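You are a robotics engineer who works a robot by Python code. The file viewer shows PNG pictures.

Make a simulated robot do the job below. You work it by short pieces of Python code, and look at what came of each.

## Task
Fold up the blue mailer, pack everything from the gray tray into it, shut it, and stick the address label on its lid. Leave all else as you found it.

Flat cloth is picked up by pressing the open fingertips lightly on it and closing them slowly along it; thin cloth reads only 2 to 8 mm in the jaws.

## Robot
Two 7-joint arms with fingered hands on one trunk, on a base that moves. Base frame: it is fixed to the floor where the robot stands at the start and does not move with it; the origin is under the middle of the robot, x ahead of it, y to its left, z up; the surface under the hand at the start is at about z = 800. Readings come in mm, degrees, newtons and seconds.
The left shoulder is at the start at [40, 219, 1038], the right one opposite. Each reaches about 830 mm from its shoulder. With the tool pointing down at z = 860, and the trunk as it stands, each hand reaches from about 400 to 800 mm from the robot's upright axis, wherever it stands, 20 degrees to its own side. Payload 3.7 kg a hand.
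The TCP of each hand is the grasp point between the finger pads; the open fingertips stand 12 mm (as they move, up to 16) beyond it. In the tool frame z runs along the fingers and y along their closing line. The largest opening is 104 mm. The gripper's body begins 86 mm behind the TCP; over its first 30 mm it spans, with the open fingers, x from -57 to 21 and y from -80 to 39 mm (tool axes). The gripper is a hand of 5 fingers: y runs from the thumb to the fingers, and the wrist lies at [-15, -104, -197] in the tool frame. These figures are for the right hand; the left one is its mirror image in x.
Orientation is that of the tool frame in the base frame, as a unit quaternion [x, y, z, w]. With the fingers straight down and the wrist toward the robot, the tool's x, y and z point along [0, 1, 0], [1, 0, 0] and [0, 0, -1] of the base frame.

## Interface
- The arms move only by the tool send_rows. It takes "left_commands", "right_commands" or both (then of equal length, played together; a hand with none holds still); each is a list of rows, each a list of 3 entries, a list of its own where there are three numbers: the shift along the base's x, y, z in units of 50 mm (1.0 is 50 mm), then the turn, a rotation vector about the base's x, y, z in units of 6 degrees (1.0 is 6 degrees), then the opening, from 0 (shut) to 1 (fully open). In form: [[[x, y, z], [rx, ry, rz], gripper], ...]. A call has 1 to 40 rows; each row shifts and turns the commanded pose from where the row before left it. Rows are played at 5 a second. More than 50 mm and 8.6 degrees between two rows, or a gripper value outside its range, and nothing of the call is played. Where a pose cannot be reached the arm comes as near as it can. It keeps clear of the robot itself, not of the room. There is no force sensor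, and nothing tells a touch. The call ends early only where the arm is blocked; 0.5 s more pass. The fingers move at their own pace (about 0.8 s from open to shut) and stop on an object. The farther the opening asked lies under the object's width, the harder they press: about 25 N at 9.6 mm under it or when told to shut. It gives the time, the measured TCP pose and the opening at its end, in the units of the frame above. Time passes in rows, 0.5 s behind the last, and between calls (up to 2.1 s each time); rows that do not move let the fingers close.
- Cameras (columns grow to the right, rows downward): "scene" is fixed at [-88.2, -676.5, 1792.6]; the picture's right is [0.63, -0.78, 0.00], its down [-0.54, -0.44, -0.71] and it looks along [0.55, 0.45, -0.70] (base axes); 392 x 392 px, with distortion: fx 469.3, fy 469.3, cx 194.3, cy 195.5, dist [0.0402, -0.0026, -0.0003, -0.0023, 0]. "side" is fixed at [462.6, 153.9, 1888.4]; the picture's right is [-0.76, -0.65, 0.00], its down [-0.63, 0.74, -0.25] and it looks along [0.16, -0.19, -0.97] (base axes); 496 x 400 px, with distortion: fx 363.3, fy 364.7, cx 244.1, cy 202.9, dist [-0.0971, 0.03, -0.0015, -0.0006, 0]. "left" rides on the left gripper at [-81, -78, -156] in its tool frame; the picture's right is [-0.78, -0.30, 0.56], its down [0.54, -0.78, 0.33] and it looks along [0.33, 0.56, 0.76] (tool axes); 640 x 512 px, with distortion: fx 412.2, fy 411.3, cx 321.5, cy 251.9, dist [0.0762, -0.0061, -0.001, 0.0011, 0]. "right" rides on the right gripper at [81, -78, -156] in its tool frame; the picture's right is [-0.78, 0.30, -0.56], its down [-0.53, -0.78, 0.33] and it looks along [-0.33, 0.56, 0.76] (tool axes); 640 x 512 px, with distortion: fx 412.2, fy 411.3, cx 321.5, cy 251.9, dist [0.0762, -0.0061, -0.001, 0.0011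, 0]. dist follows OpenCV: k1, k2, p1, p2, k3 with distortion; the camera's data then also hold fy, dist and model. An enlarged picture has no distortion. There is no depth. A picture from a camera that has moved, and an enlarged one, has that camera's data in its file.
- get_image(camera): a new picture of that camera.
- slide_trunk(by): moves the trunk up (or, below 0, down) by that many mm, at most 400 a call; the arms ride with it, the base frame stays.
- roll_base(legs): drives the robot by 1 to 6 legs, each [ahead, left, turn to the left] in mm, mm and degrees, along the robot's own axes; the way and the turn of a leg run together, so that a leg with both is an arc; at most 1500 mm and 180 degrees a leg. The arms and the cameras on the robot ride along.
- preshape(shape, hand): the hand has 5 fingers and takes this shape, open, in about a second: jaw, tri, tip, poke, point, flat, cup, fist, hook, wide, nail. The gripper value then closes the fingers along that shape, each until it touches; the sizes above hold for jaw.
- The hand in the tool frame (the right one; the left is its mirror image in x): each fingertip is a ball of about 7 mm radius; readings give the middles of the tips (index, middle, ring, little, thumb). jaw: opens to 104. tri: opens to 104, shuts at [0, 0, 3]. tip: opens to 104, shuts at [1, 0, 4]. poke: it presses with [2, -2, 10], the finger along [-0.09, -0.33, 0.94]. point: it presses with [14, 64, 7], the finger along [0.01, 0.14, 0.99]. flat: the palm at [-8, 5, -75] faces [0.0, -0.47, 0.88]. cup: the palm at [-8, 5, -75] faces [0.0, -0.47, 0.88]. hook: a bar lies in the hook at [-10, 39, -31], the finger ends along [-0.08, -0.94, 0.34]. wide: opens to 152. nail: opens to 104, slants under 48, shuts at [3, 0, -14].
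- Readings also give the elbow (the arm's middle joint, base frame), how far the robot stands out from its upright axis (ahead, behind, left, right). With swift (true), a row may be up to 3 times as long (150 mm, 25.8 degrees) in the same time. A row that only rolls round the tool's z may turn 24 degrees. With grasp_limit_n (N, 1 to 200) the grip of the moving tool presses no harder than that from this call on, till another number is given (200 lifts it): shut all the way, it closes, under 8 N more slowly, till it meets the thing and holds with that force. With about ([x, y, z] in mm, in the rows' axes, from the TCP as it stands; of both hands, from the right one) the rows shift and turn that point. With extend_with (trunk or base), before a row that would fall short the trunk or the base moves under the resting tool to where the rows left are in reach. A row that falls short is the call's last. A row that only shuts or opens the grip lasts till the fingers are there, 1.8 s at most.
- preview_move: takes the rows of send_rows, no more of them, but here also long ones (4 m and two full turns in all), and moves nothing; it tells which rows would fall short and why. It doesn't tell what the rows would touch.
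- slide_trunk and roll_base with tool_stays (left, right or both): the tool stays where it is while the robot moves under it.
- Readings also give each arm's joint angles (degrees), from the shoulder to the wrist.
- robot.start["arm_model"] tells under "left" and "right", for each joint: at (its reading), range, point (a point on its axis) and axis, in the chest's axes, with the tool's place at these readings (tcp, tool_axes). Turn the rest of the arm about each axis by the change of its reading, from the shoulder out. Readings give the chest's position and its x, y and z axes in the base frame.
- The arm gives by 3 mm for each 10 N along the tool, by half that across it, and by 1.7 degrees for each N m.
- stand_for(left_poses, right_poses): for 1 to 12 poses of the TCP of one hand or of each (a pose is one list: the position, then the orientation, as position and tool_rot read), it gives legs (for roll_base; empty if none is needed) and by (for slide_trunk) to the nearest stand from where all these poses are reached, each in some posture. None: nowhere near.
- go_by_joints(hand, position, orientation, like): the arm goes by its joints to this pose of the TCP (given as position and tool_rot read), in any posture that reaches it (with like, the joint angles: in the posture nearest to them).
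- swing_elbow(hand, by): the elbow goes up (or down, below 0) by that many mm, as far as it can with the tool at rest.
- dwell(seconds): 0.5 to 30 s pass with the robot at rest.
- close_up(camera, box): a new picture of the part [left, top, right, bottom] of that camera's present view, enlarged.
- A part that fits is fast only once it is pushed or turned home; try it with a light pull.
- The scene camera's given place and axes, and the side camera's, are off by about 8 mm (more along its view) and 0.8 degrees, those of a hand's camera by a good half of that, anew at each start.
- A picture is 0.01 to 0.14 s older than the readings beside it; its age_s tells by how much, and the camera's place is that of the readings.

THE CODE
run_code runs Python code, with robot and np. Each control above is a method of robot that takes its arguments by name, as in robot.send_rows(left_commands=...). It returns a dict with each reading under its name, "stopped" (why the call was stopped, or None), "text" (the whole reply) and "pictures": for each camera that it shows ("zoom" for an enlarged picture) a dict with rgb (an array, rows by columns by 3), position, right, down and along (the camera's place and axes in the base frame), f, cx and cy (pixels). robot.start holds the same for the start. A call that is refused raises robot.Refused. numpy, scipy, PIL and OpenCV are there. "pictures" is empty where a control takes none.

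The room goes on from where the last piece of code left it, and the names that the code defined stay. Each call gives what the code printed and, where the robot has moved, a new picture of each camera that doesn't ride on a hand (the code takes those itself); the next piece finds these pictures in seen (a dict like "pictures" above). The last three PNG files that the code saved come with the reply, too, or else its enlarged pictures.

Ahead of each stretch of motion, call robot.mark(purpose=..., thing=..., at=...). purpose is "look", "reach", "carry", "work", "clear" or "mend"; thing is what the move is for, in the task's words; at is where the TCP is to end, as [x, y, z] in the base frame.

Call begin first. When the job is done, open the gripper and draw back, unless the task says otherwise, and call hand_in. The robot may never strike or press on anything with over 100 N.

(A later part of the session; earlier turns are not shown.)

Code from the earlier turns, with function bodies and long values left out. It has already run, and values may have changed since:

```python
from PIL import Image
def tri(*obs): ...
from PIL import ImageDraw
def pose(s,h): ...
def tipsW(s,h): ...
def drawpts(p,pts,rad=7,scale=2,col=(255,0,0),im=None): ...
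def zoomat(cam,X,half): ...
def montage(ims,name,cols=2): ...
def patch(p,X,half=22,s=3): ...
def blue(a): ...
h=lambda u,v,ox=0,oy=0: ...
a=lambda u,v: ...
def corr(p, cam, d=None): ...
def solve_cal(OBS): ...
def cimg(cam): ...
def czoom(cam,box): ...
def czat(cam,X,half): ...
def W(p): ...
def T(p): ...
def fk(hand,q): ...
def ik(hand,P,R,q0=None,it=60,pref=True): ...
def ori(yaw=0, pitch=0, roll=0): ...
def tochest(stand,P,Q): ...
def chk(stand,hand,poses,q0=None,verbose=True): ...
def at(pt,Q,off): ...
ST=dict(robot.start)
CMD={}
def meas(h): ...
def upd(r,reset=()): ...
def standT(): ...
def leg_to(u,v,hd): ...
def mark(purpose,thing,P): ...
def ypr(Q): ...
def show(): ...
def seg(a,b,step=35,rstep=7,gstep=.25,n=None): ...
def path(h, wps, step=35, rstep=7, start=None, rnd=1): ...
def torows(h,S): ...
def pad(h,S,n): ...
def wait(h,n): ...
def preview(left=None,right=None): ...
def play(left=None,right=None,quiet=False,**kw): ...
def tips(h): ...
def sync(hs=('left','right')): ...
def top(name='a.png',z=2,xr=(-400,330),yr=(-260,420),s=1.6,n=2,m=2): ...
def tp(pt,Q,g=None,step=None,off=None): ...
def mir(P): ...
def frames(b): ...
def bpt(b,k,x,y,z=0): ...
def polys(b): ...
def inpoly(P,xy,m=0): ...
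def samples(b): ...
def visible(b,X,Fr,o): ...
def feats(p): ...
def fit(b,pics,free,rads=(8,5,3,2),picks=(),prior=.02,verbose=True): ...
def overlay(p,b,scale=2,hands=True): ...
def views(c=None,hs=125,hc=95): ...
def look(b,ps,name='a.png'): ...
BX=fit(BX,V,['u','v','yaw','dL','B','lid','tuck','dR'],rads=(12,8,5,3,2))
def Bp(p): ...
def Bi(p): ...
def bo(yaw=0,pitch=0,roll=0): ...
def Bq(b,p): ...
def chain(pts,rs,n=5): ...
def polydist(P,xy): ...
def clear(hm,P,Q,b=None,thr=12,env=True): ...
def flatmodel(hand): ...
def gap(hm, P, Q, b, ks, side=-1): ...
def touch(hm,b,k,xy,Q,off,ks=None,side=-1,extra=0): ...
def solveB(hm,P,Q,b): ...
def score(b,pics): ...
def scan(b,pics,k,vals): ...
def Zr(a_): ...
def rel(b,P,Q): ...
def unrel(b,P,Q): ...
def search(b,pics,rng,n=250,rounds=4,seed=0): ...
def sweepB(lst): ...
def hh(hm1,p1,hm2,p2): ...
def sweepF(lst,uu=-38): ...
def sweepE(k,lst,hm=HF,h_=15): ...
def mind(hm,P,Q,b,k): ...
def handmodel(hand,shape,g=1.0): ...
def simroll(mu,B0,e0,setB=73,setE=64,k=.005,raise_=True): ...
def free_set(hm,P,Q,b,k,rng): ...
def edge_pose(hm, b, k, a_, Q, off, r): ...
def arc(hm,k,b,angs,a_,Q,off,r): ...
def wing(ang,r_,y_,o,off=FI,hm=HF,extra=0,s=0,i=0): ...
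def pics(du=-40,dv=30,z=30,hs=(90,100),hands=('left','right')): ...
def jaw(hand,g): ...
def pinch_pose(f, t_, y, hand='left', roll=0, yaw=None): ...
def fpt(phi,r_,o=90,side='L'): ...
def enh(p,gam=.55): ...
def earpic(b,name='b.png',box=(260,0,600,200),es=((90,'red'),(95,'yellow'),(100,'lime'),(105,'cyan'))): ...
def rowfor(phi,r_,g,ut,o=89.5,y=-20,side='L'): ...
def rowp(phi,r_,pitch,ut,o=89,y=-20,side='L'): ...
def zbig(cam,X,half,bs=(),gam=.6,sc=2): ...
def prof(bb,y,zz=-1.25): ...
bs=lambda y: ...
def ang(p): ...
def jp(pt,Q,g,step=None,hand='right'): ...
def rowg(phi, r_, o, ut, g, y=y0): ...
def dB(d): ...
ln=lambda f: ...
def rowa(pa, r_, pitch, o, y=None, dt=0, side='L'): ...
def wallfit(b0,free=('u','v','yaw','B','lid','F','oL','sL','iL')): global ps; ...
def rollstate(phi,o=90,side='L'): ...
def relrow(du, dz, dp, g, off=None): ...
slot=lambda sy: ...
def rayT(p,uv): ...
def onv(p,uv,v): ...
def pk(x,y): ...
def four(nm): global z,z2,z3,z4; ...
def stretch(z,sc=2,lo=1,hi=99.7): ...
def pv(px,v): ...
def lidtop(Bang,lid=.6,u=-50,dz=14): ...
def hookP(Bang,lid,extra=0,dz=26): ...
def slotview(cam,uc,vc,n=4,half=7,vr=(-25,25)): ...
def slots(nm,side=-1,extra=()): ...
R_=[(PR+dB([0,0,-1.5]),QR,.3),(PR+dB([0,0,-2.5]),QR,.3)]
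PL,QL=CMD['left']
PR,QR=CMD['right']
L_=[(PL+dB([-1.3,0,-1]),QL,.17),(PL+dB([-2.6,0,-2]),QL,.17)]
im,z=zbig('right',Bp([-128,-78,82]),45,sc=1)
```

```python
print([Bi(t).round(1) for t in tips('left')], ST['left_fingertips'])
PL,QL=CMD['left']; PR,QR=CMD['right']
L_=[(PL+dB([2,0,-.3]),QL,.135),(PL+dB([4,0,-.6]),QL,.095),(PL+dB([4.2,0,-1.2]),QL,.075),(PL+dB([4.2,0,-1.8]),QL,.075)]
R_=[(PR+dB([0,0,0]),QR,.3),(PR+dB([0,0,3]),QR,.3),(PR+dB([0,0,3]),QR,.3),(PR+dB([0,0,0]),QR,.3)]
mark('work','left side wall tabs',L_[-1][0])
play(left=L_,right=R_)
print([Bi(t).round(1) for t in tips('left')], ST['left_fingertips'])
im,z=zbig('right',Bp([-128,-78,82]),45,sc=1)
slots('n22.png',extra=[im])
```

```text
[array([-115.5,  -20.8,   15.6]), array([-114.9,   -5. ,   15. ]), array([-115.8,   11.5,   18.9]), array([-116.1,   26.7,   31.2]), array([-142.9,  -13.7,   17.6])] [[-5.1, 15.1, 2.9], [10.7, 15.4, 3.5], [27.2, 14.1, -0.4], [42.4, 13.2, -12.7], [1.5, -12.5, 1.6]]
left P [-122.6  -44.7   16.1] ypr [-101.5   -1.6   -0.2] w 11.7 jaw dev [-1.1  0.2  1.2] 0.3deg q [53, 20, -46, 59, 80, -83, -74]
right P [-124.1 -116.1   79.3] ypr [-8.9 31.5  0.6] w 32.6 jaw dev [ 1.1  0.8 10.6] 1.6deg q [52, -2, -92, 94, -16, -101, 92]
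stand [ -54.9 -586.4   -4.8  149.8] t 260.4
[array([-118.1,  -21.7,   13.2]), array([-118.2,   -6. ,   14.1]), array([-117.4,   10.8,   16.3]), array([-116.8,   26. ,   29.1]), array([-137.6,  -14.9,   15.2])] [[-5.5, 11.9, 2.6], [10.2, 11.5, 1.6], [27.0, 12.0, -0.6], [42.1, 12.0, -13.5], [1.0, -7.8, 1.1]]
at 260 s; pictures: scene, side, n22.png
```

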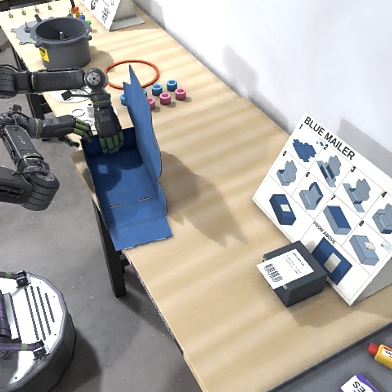

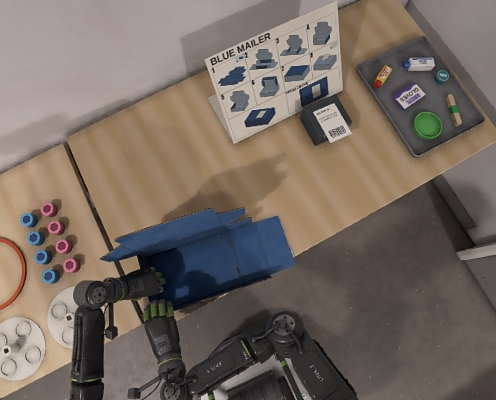

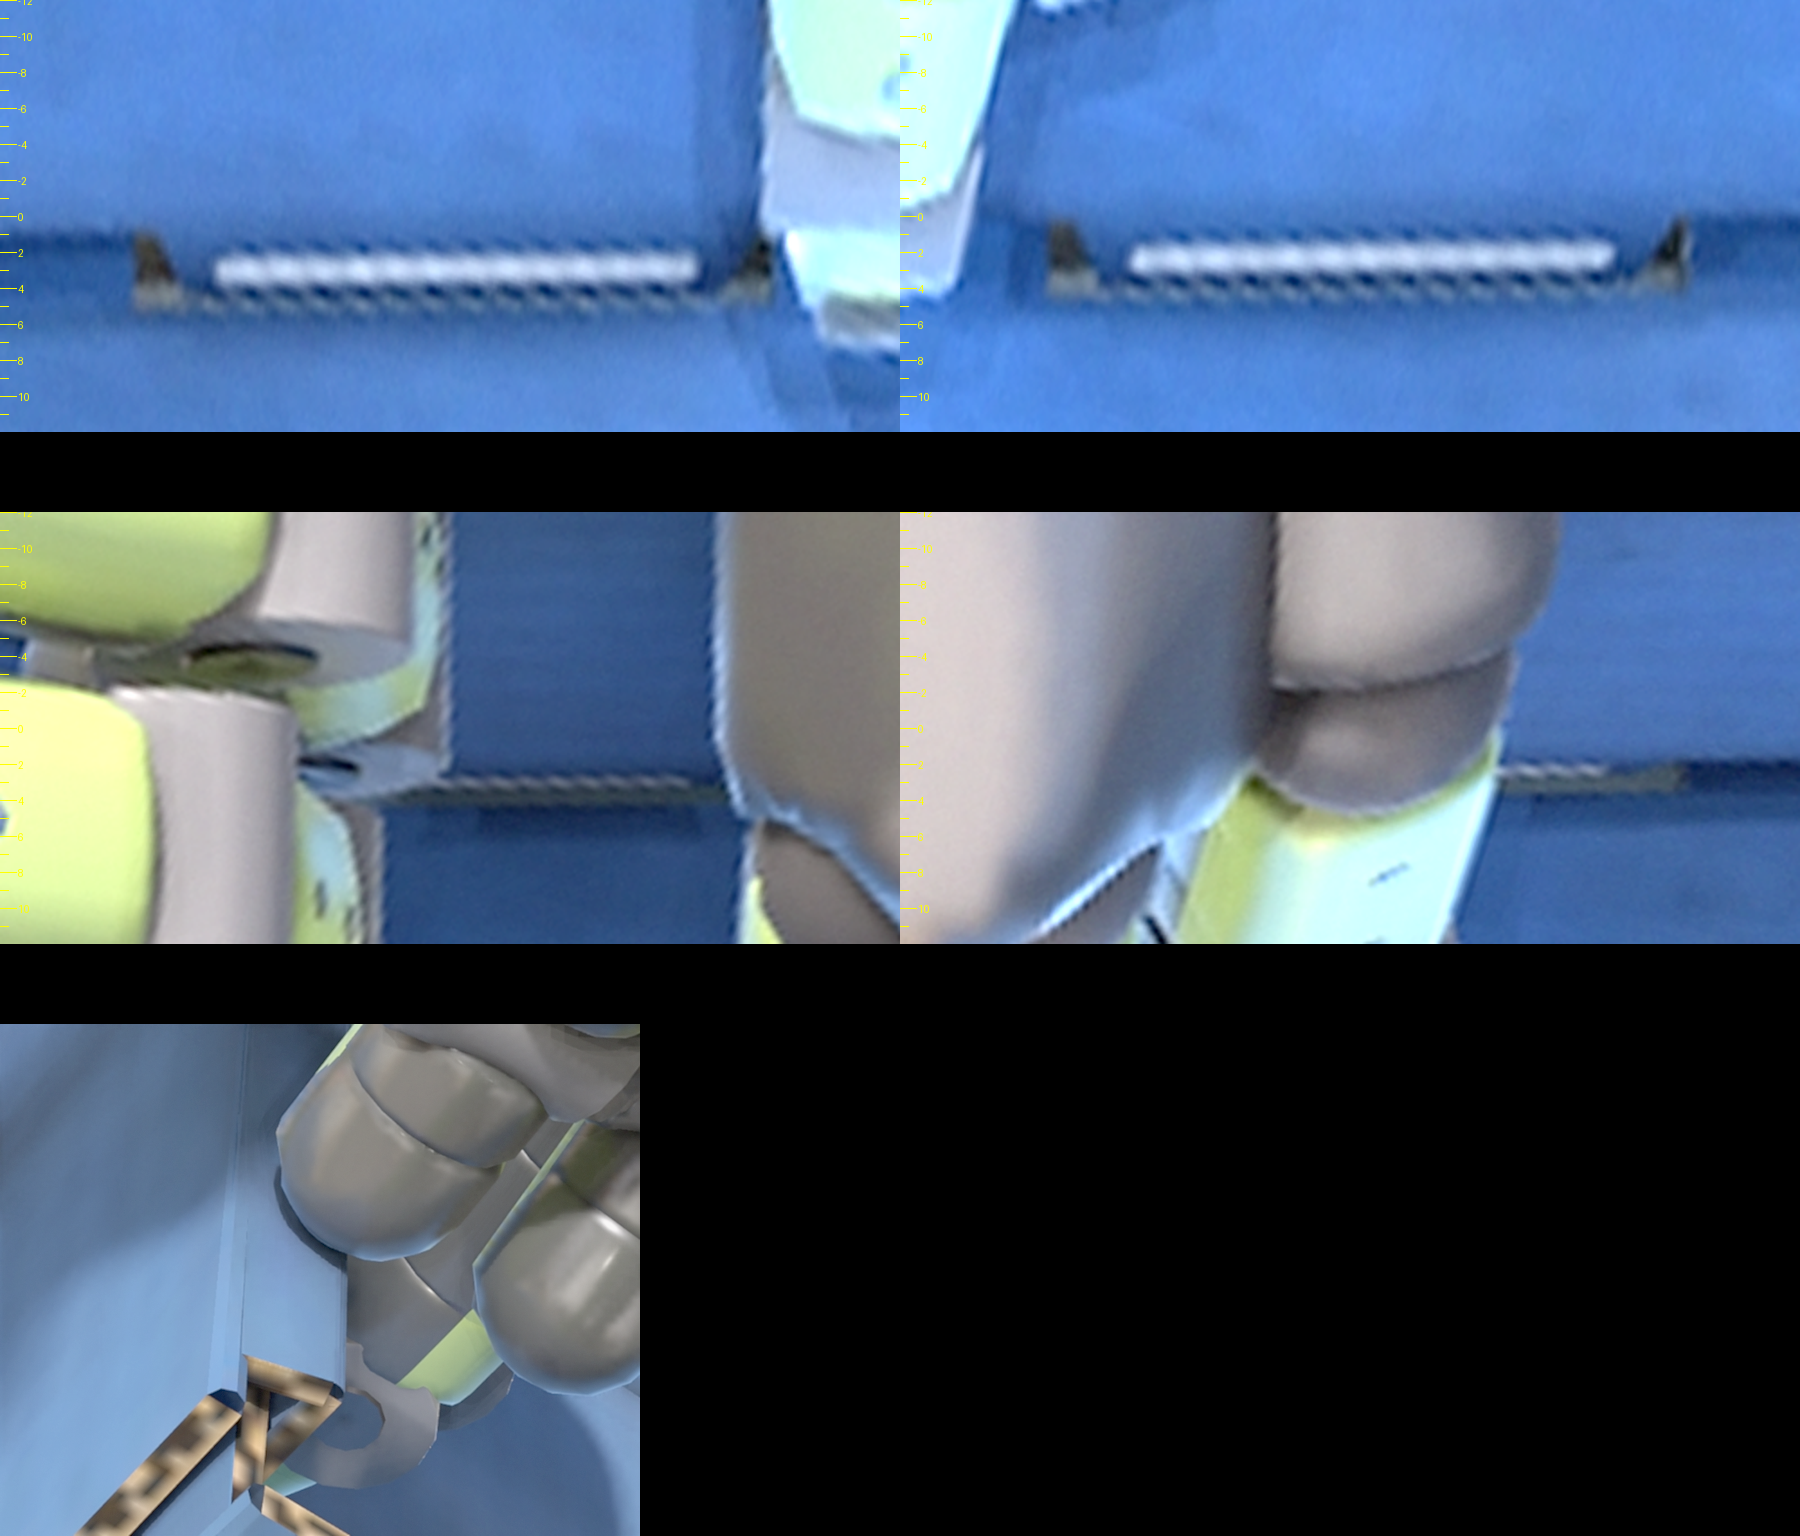

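```python
PL,QL=CMD['left']; PR,QR=CMD['right']
L_=[(PL+dB([0,0,0]),QL,.13),(PL+dB([0,0,0]),QL,.17),(PL+dB([0,0,0]),QL,.17)]
R_=[(PR+dB([0,0,-1.5]),QR,.3),(PR+dB([0,0,-3]),QR,.3),(PR+dB([0,0,-3]),QR,.3)]
mark('work','left side wall tabs',R_[-1][0])
play(left=L_,right=R_)
im,z=zbig('right',Bp([-128,-78,82]),45,sc=1)
slots('n23.png',extra=[im])
```

```text
left P [-121.4  -45.1   15.4] ypr [-101.5   -1.6   -0.2] w 16.1 jaw dev [ 0.2 -0.2  0.5] 0.3deg q [53, 20, -46, 59, 80, -83, -74]
right P [-125.8 -116.    78.4] ypr [-8.9 31.5  0.5] w 31.9 jaw dev [-0.7  0.9 12.7] 1.6deg q [52, -2, -92, 94, -17, -100, 92]
stand [ -54.8 -586.4   -4.9  149.7] t 261.4
at 261 s; pictures: scene, side, n23.png
```

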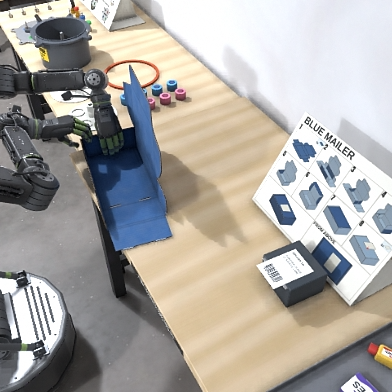

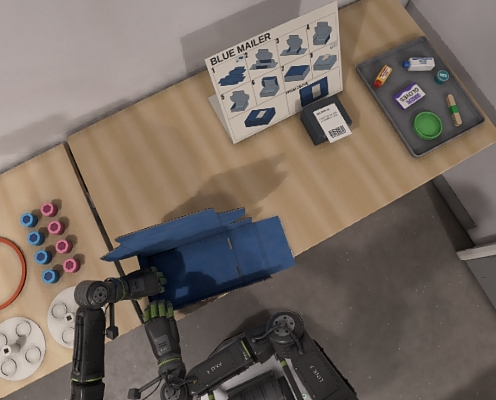

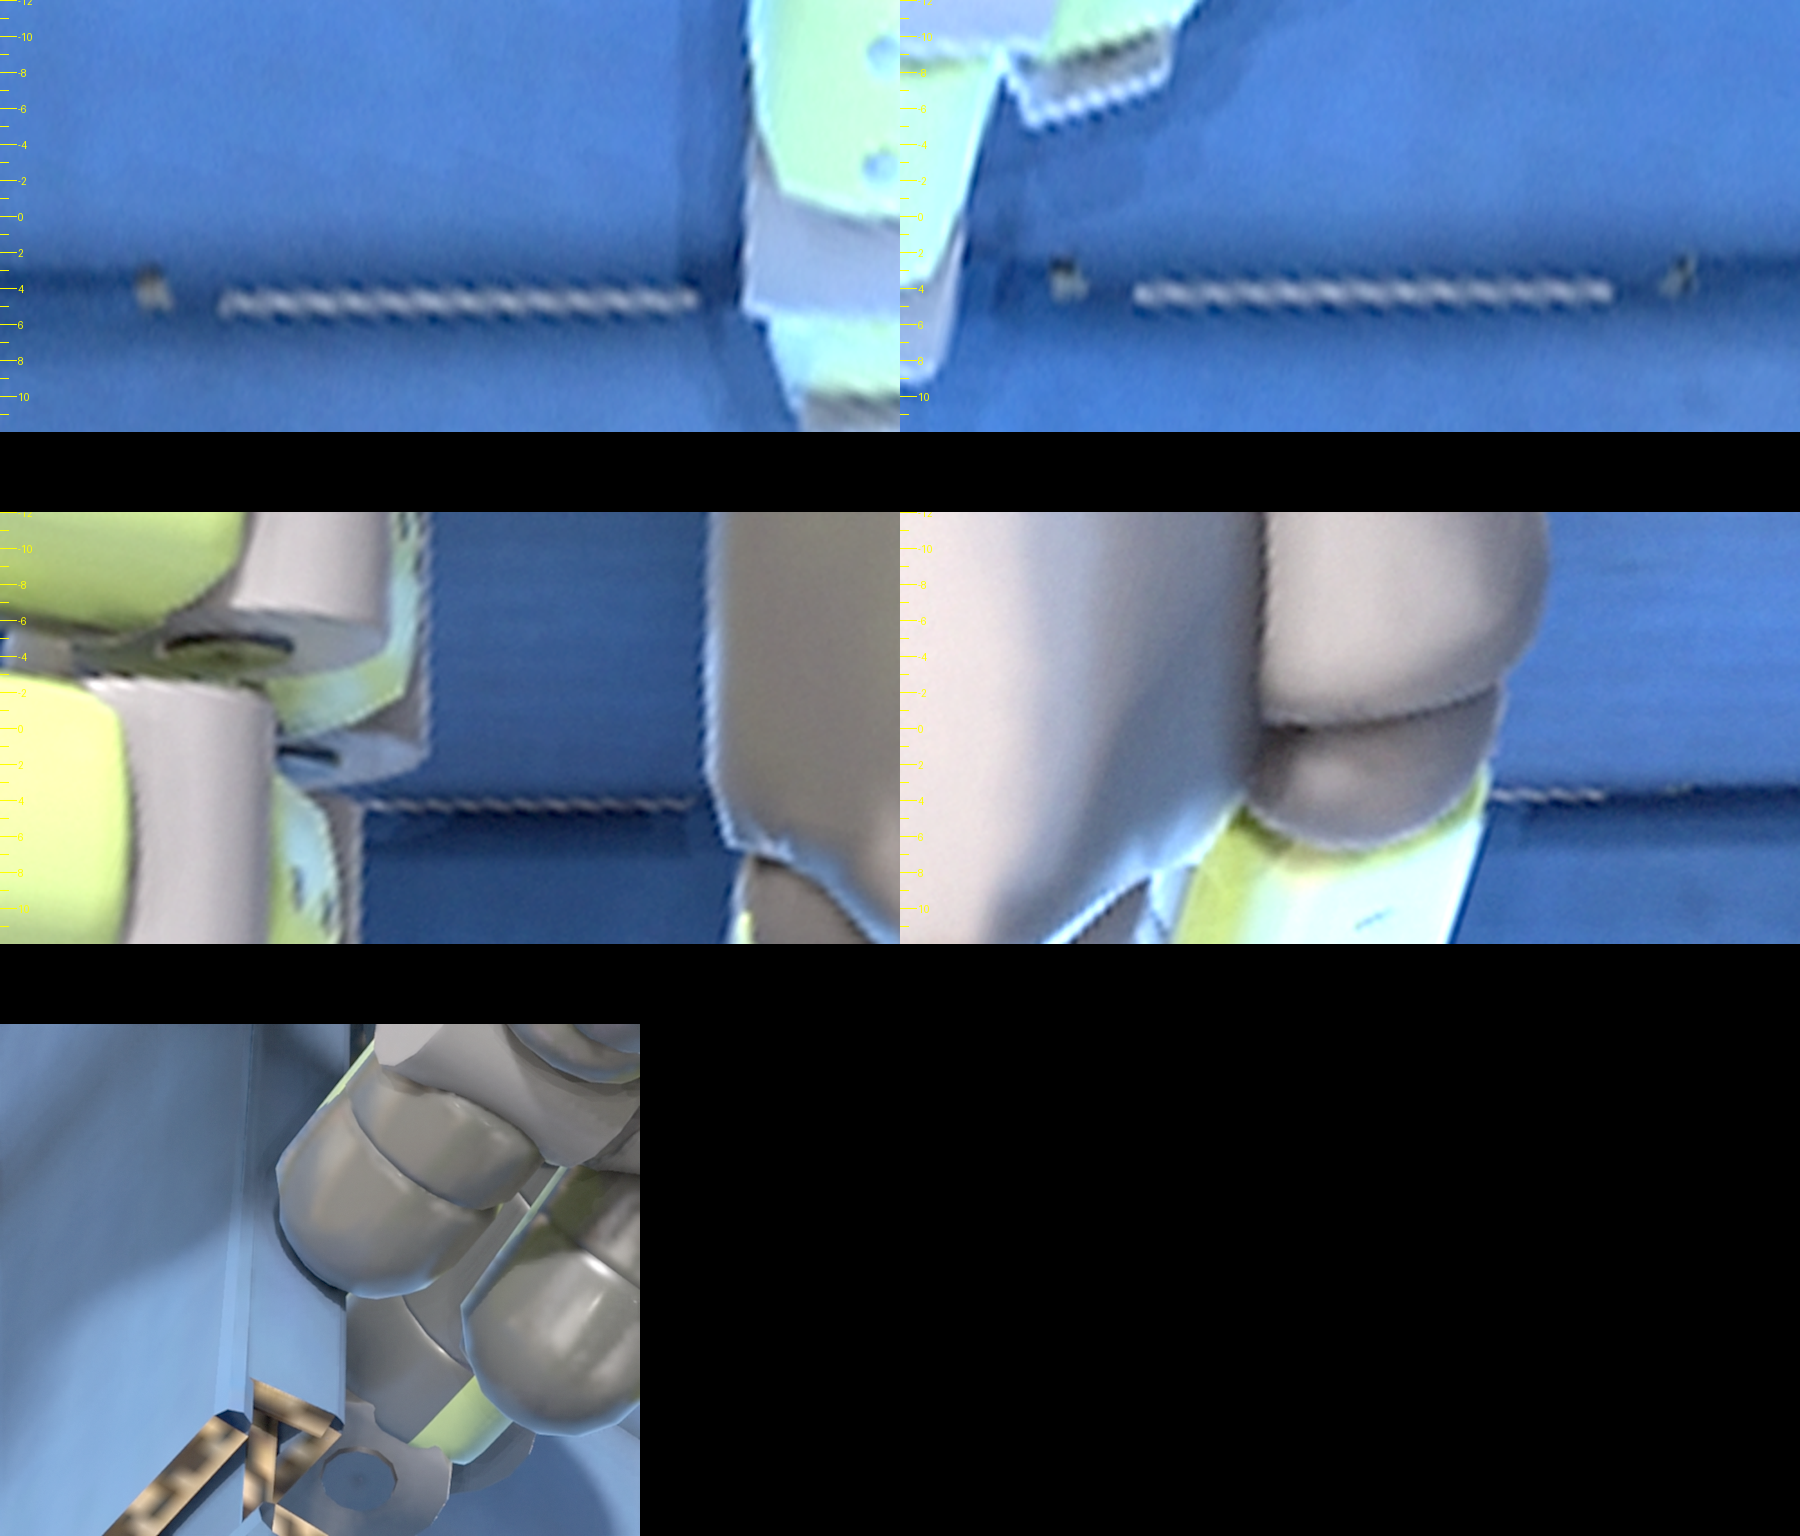

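```python
PR,QR=CMD['right']
R_=[(PR+dB([.3,0,-3]),QR,.3)]
mark('work','left side wall tabs',R_[-1][0])
play(right=R_)
upd(robot.dwell(seconds=4)); show()
im,z=zbig('right',Bp([-128,-78,82]),45,sc=1)
slots('n24.png',extra=[im])
```

```text
left P [-121.4  -45.4   15.8] ypr [-101.5   -1.6   -0.2] w 16.1 jaw dev [ 0.2 -0.5  0.9] 0.3deg q [53, 20, -46, 59, 80, -83, -74]
right P [-125.2 -117.1   77.7] ypr [-8.8 31.9  0.8] w 32.8 jaw dev [-0.3 -0.1 15. ] 2.1deg q [52, -2, -92, 94, -17, -100, 93]
stand [ -54.9 -586.4   -4.9  149.7] t 261.9
left P [-121.5  -44.9   15.4] ypr [-101.5   -1.6   -0.2] w 16.6 jaw dev [ 0.1 -0.   0.5] 0.3deg q [53, 20, -46, 59, 80, -83, -74]
right P [-125.  -113.7   78.3] ypr [-9.  32.2  0.9] w 32.1 jaw dev [-0.2  3.3 15.6] 2.4deg q [52, -2, -92, 94, -17, -100, 93]
stand [ -54.9 -586.4   -4.9  149.7] t 265.9
at 266 s; pictures: scene, side, n24.png
```

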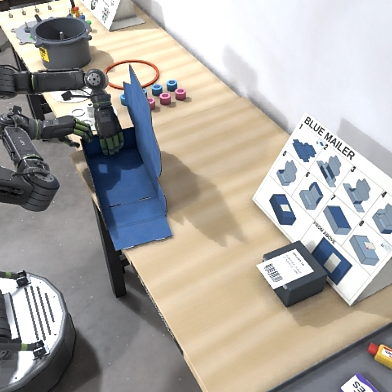

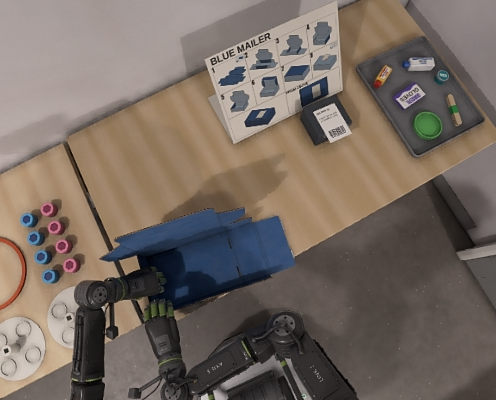

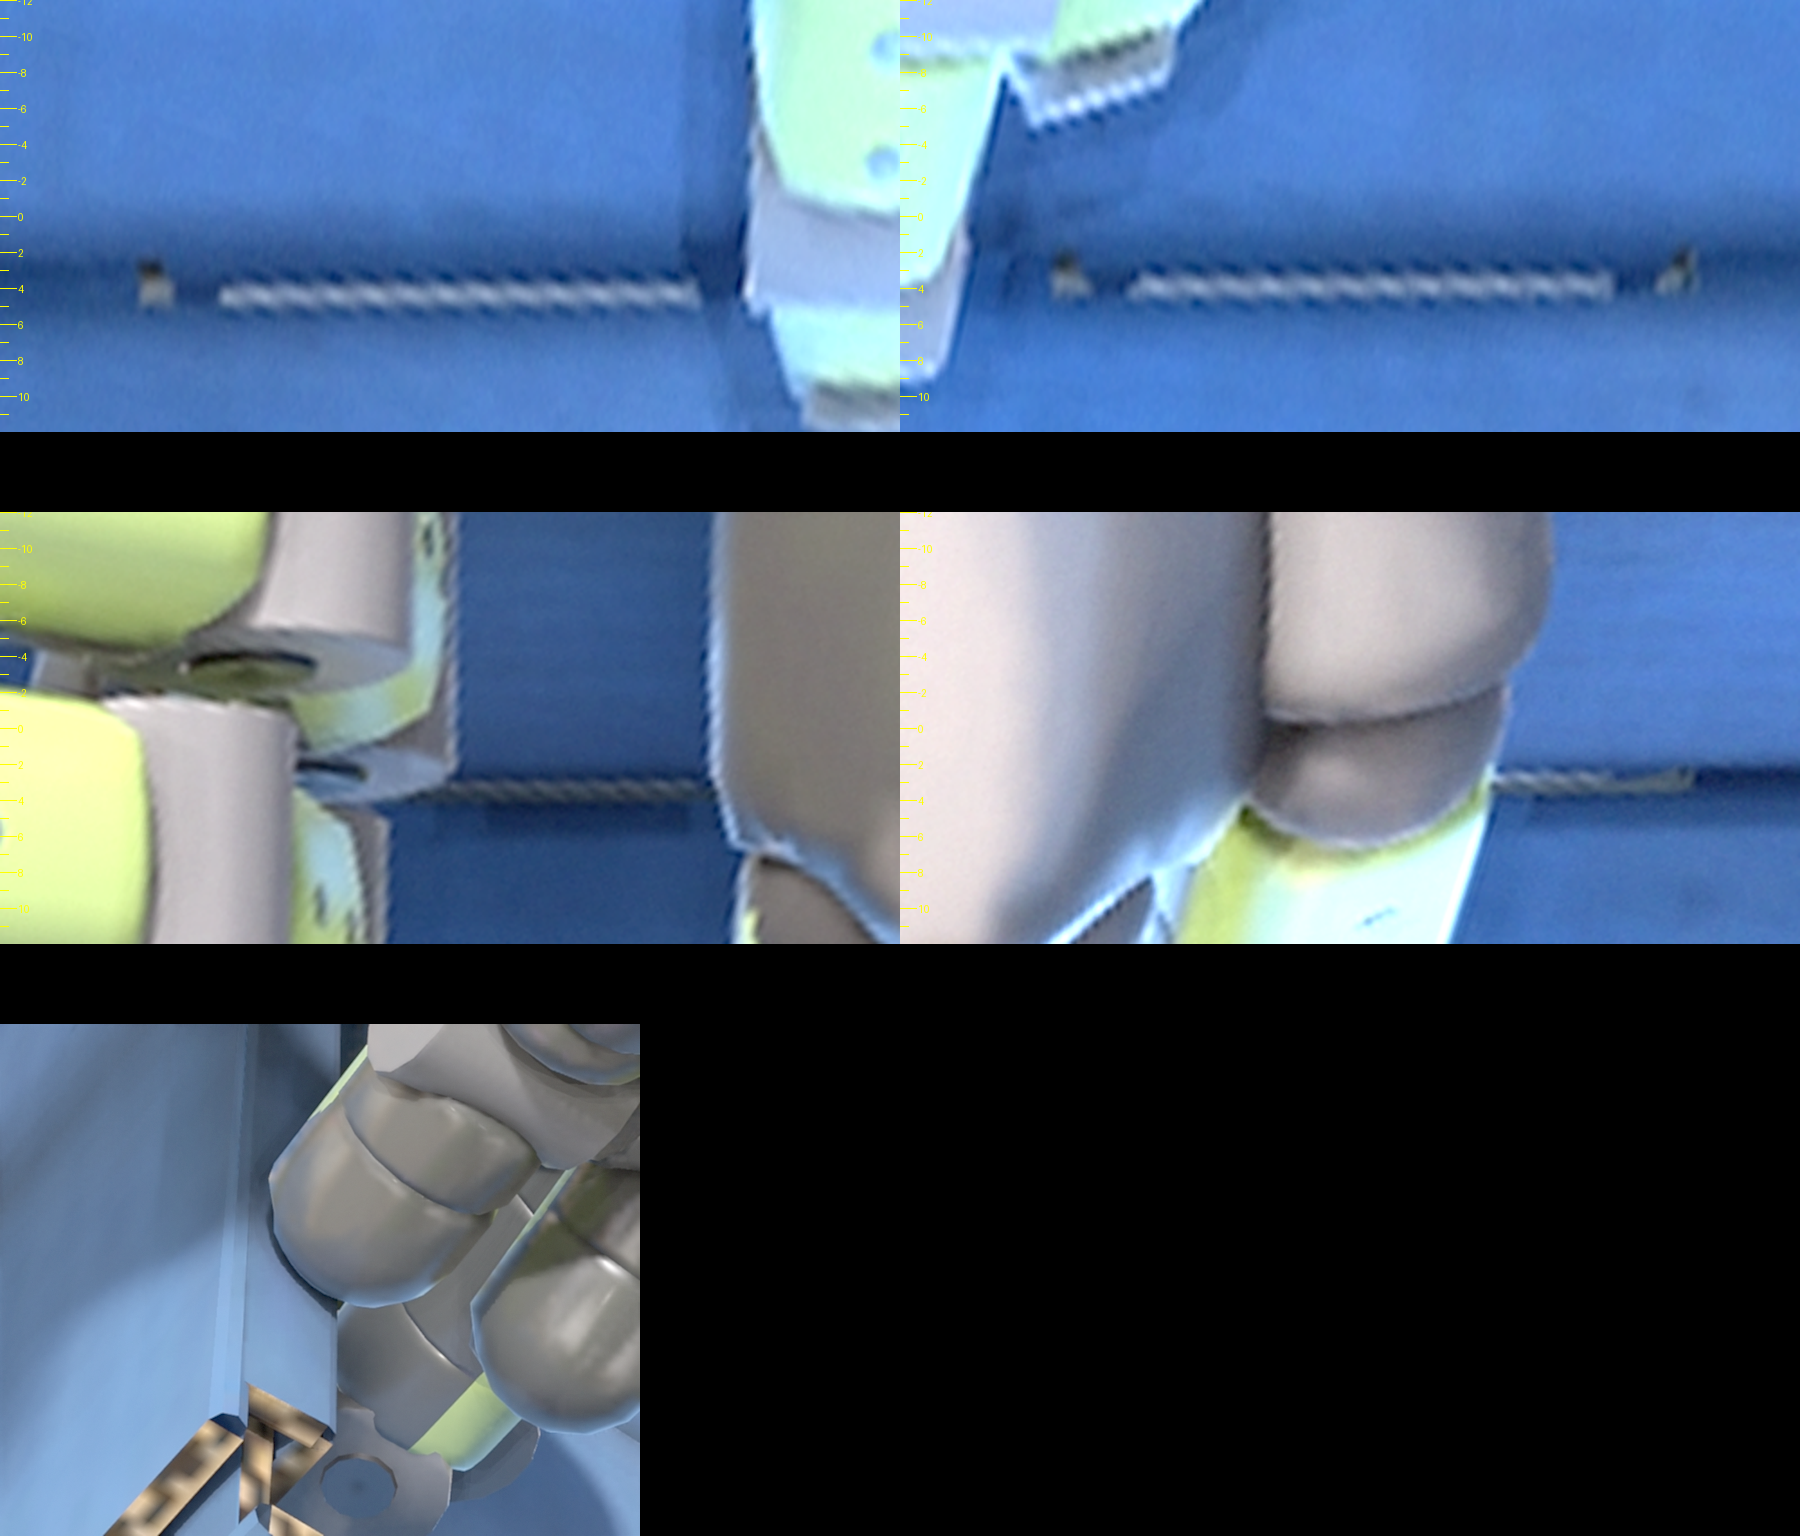

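```python
PR,QR=CMD['right']
R_=path('right',[(PR+dB([0,0,15]),QR,.3,5),(PR+dB([0,-2,24]),QR,.3,9)])
mark('clear','left side wall',R_[-1][0])
play(right=R_)
im,z=zbig('right',Bp([-128,-78,82]),45,sc=1)
slots('n25.png',extra=[im])
```

```text
left P [-120.6  -43.    14.6] ypr [-101.5   -1.7   -0.4] w 17.6 jaw dev [ 0.9  1.9 -0.3] 0.4deg q [53, 20, -46, 59, 80, -83, -74]
right P [-123.4 -118.3   87.4] ypr [-8.9 29.9 -0.2] w 29.3 jaw dev [1.9 0.6 0.7] 0.2deg q [52, -2, -90, 96, -15, -102, 90]
stand [ -54.8 -586.5   -4.8  149.3] t 267.4
at 267 s; pictures: scene, side, n25.png
```

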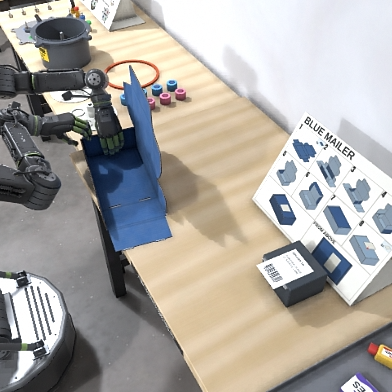

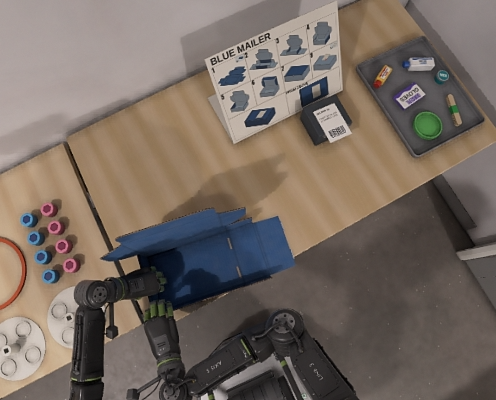

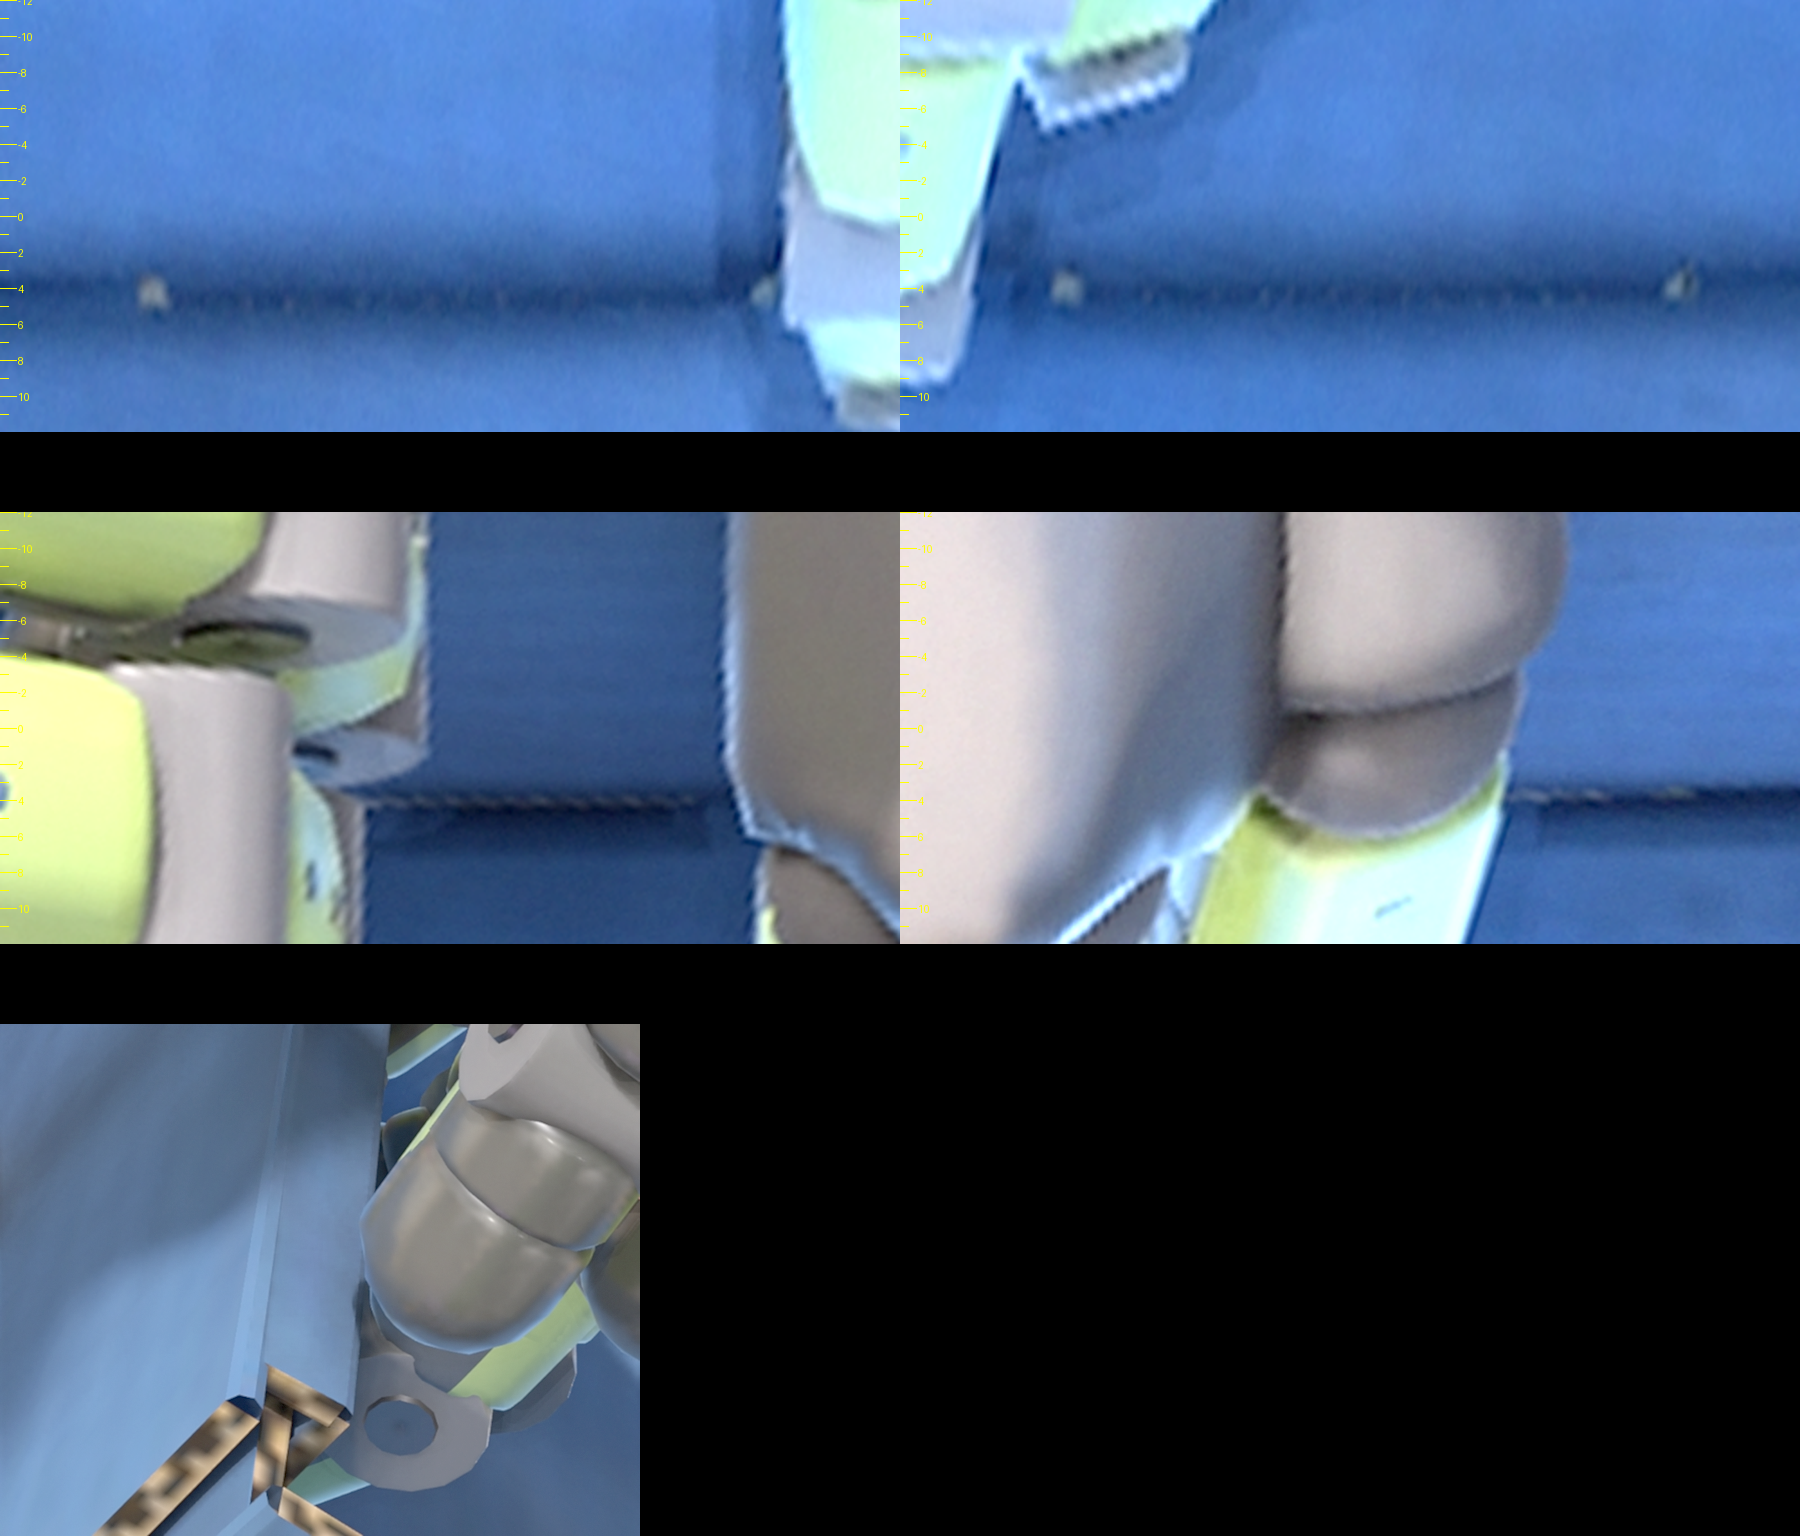

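```python
BX.update(sL=89,iL=90,oL=90)
ps=pics(du=20,dv=40,z=100,hs=(100,110))
b=search(BX,ps,{'u':2,'v':2,'yaw':1,'B':2,'lid':2,'F':2},n=100,rounds=3)
b=fit(b,ps,['u','v','yaw','B','lid','F','oL','dL','tuck'],rads=(4,3,2),prior=.05)
BX.update(b)
print([Bi(t).round(1) for t in tips('left')], Bi(CMD['left'][0]))
top('n26.png',z=2,xr=(-200,1150),yr=(-260,420),s=1.4,n=3,m=2)
```

```text
score 0.45
{'u': 9.8, 'v': -51.6, 'yaw': -10.5, 'B': 89.8, 'lid': -0.2, 'F': 86.9, 'oL': 90.3, 'dL': 9.7, 'tuck': 1.0} med res 0.48
[array([-116.7,  -20.6,   11.3]), array([-115.1,   -4.6,   11.2]), array([-115.7,   12. ,   15.8]), array([-113.9,   26.2,   26.7]), array([-139.5,  -14.8,   14.3])] [-130.43261824  -17.26938144   14.92077264]
at 267 s; pictures: n26.png
```

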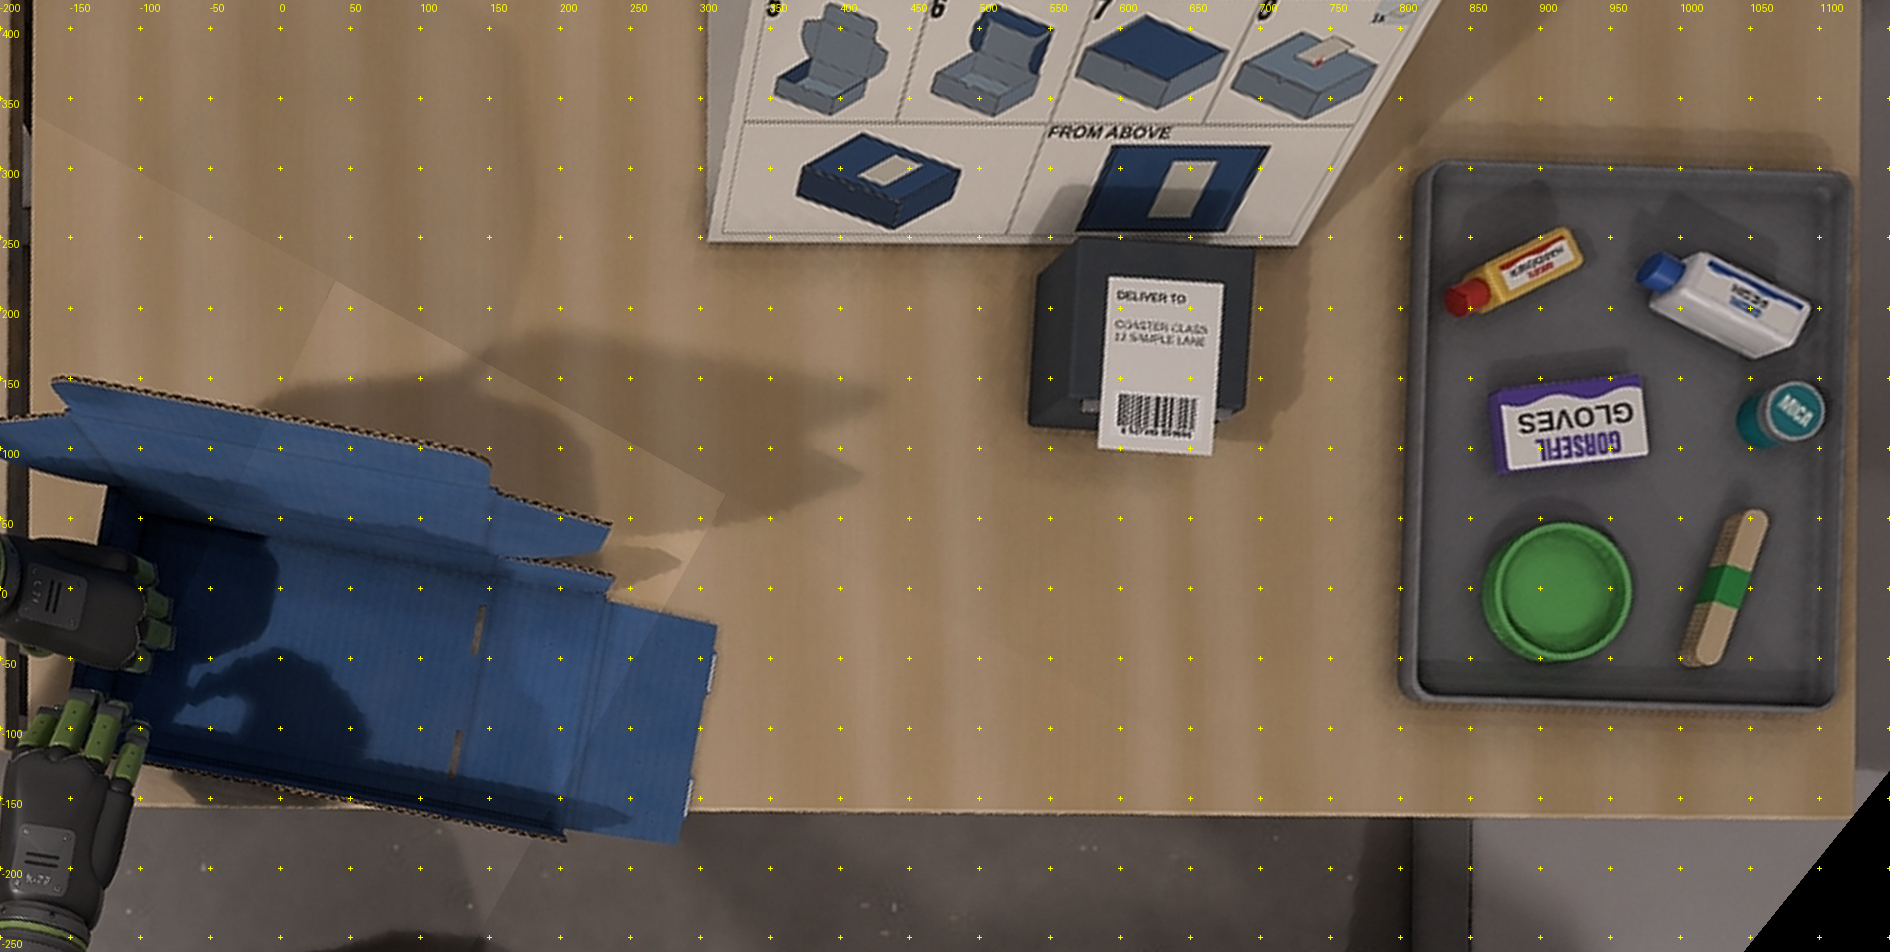

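```python
za=czoom('side',[330,120,496,400]); zb=cimg('scene'); zc=cimg('right'); zd=cimg('left')
montage([Image.fromarray(enh(za,.7)['rgb']).resize((int(za['rgb'].shape[1]*1.8),int(za['rgb'].shape[0]*1.8)),Image.LANCZOS),Image.fromarray(zb['rgb']).resize((784,784),Image.LANCZOS)],'n27.png',2)
print(za['rgb'].shape, T(za['position']), T(zb['position']))
print({k:v for k,v in ST.items() if 'stand' in k or 'reach' in k or 'out' in k})
print(list(ST.keys()))
```

```text
(394, 496, 3) [ 112.06713047 -182.77256173 1097.9102099 ] [1085.22182131 -389.13743072  997.71442117]
{'stands out': [615.0, 325.0, 392.0, 273.0], "left joints allow a turn about the tool's z of": [40.0, -70.0], "right joints allow a turn about the tool's z of": [30.0, -110.0]}
['stopped', 'text', 'time_s', 'left_position', 'left_tool_rot', 'left_gripper_width', 'left_shape', 'left_fingertips', 'left_joint angles', 'left_elbow', 'right_position', 'right_tool_rot', 'right_gripper_width', 'right_shape', 'right_fingertips', 'right_joint angles', 'right_elbow', 'trunk travel left (down, up)', 'robot x, y, heading', 'stands out', 'chest position', 'chest axes', 'pictures', 'arm_model', "left joints allow a turn about the tool's z of", "right joints allow a turn about the tool's z of", 'stopped in row 6 (left hand)']
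at 267 s; pictures: n27.png
```

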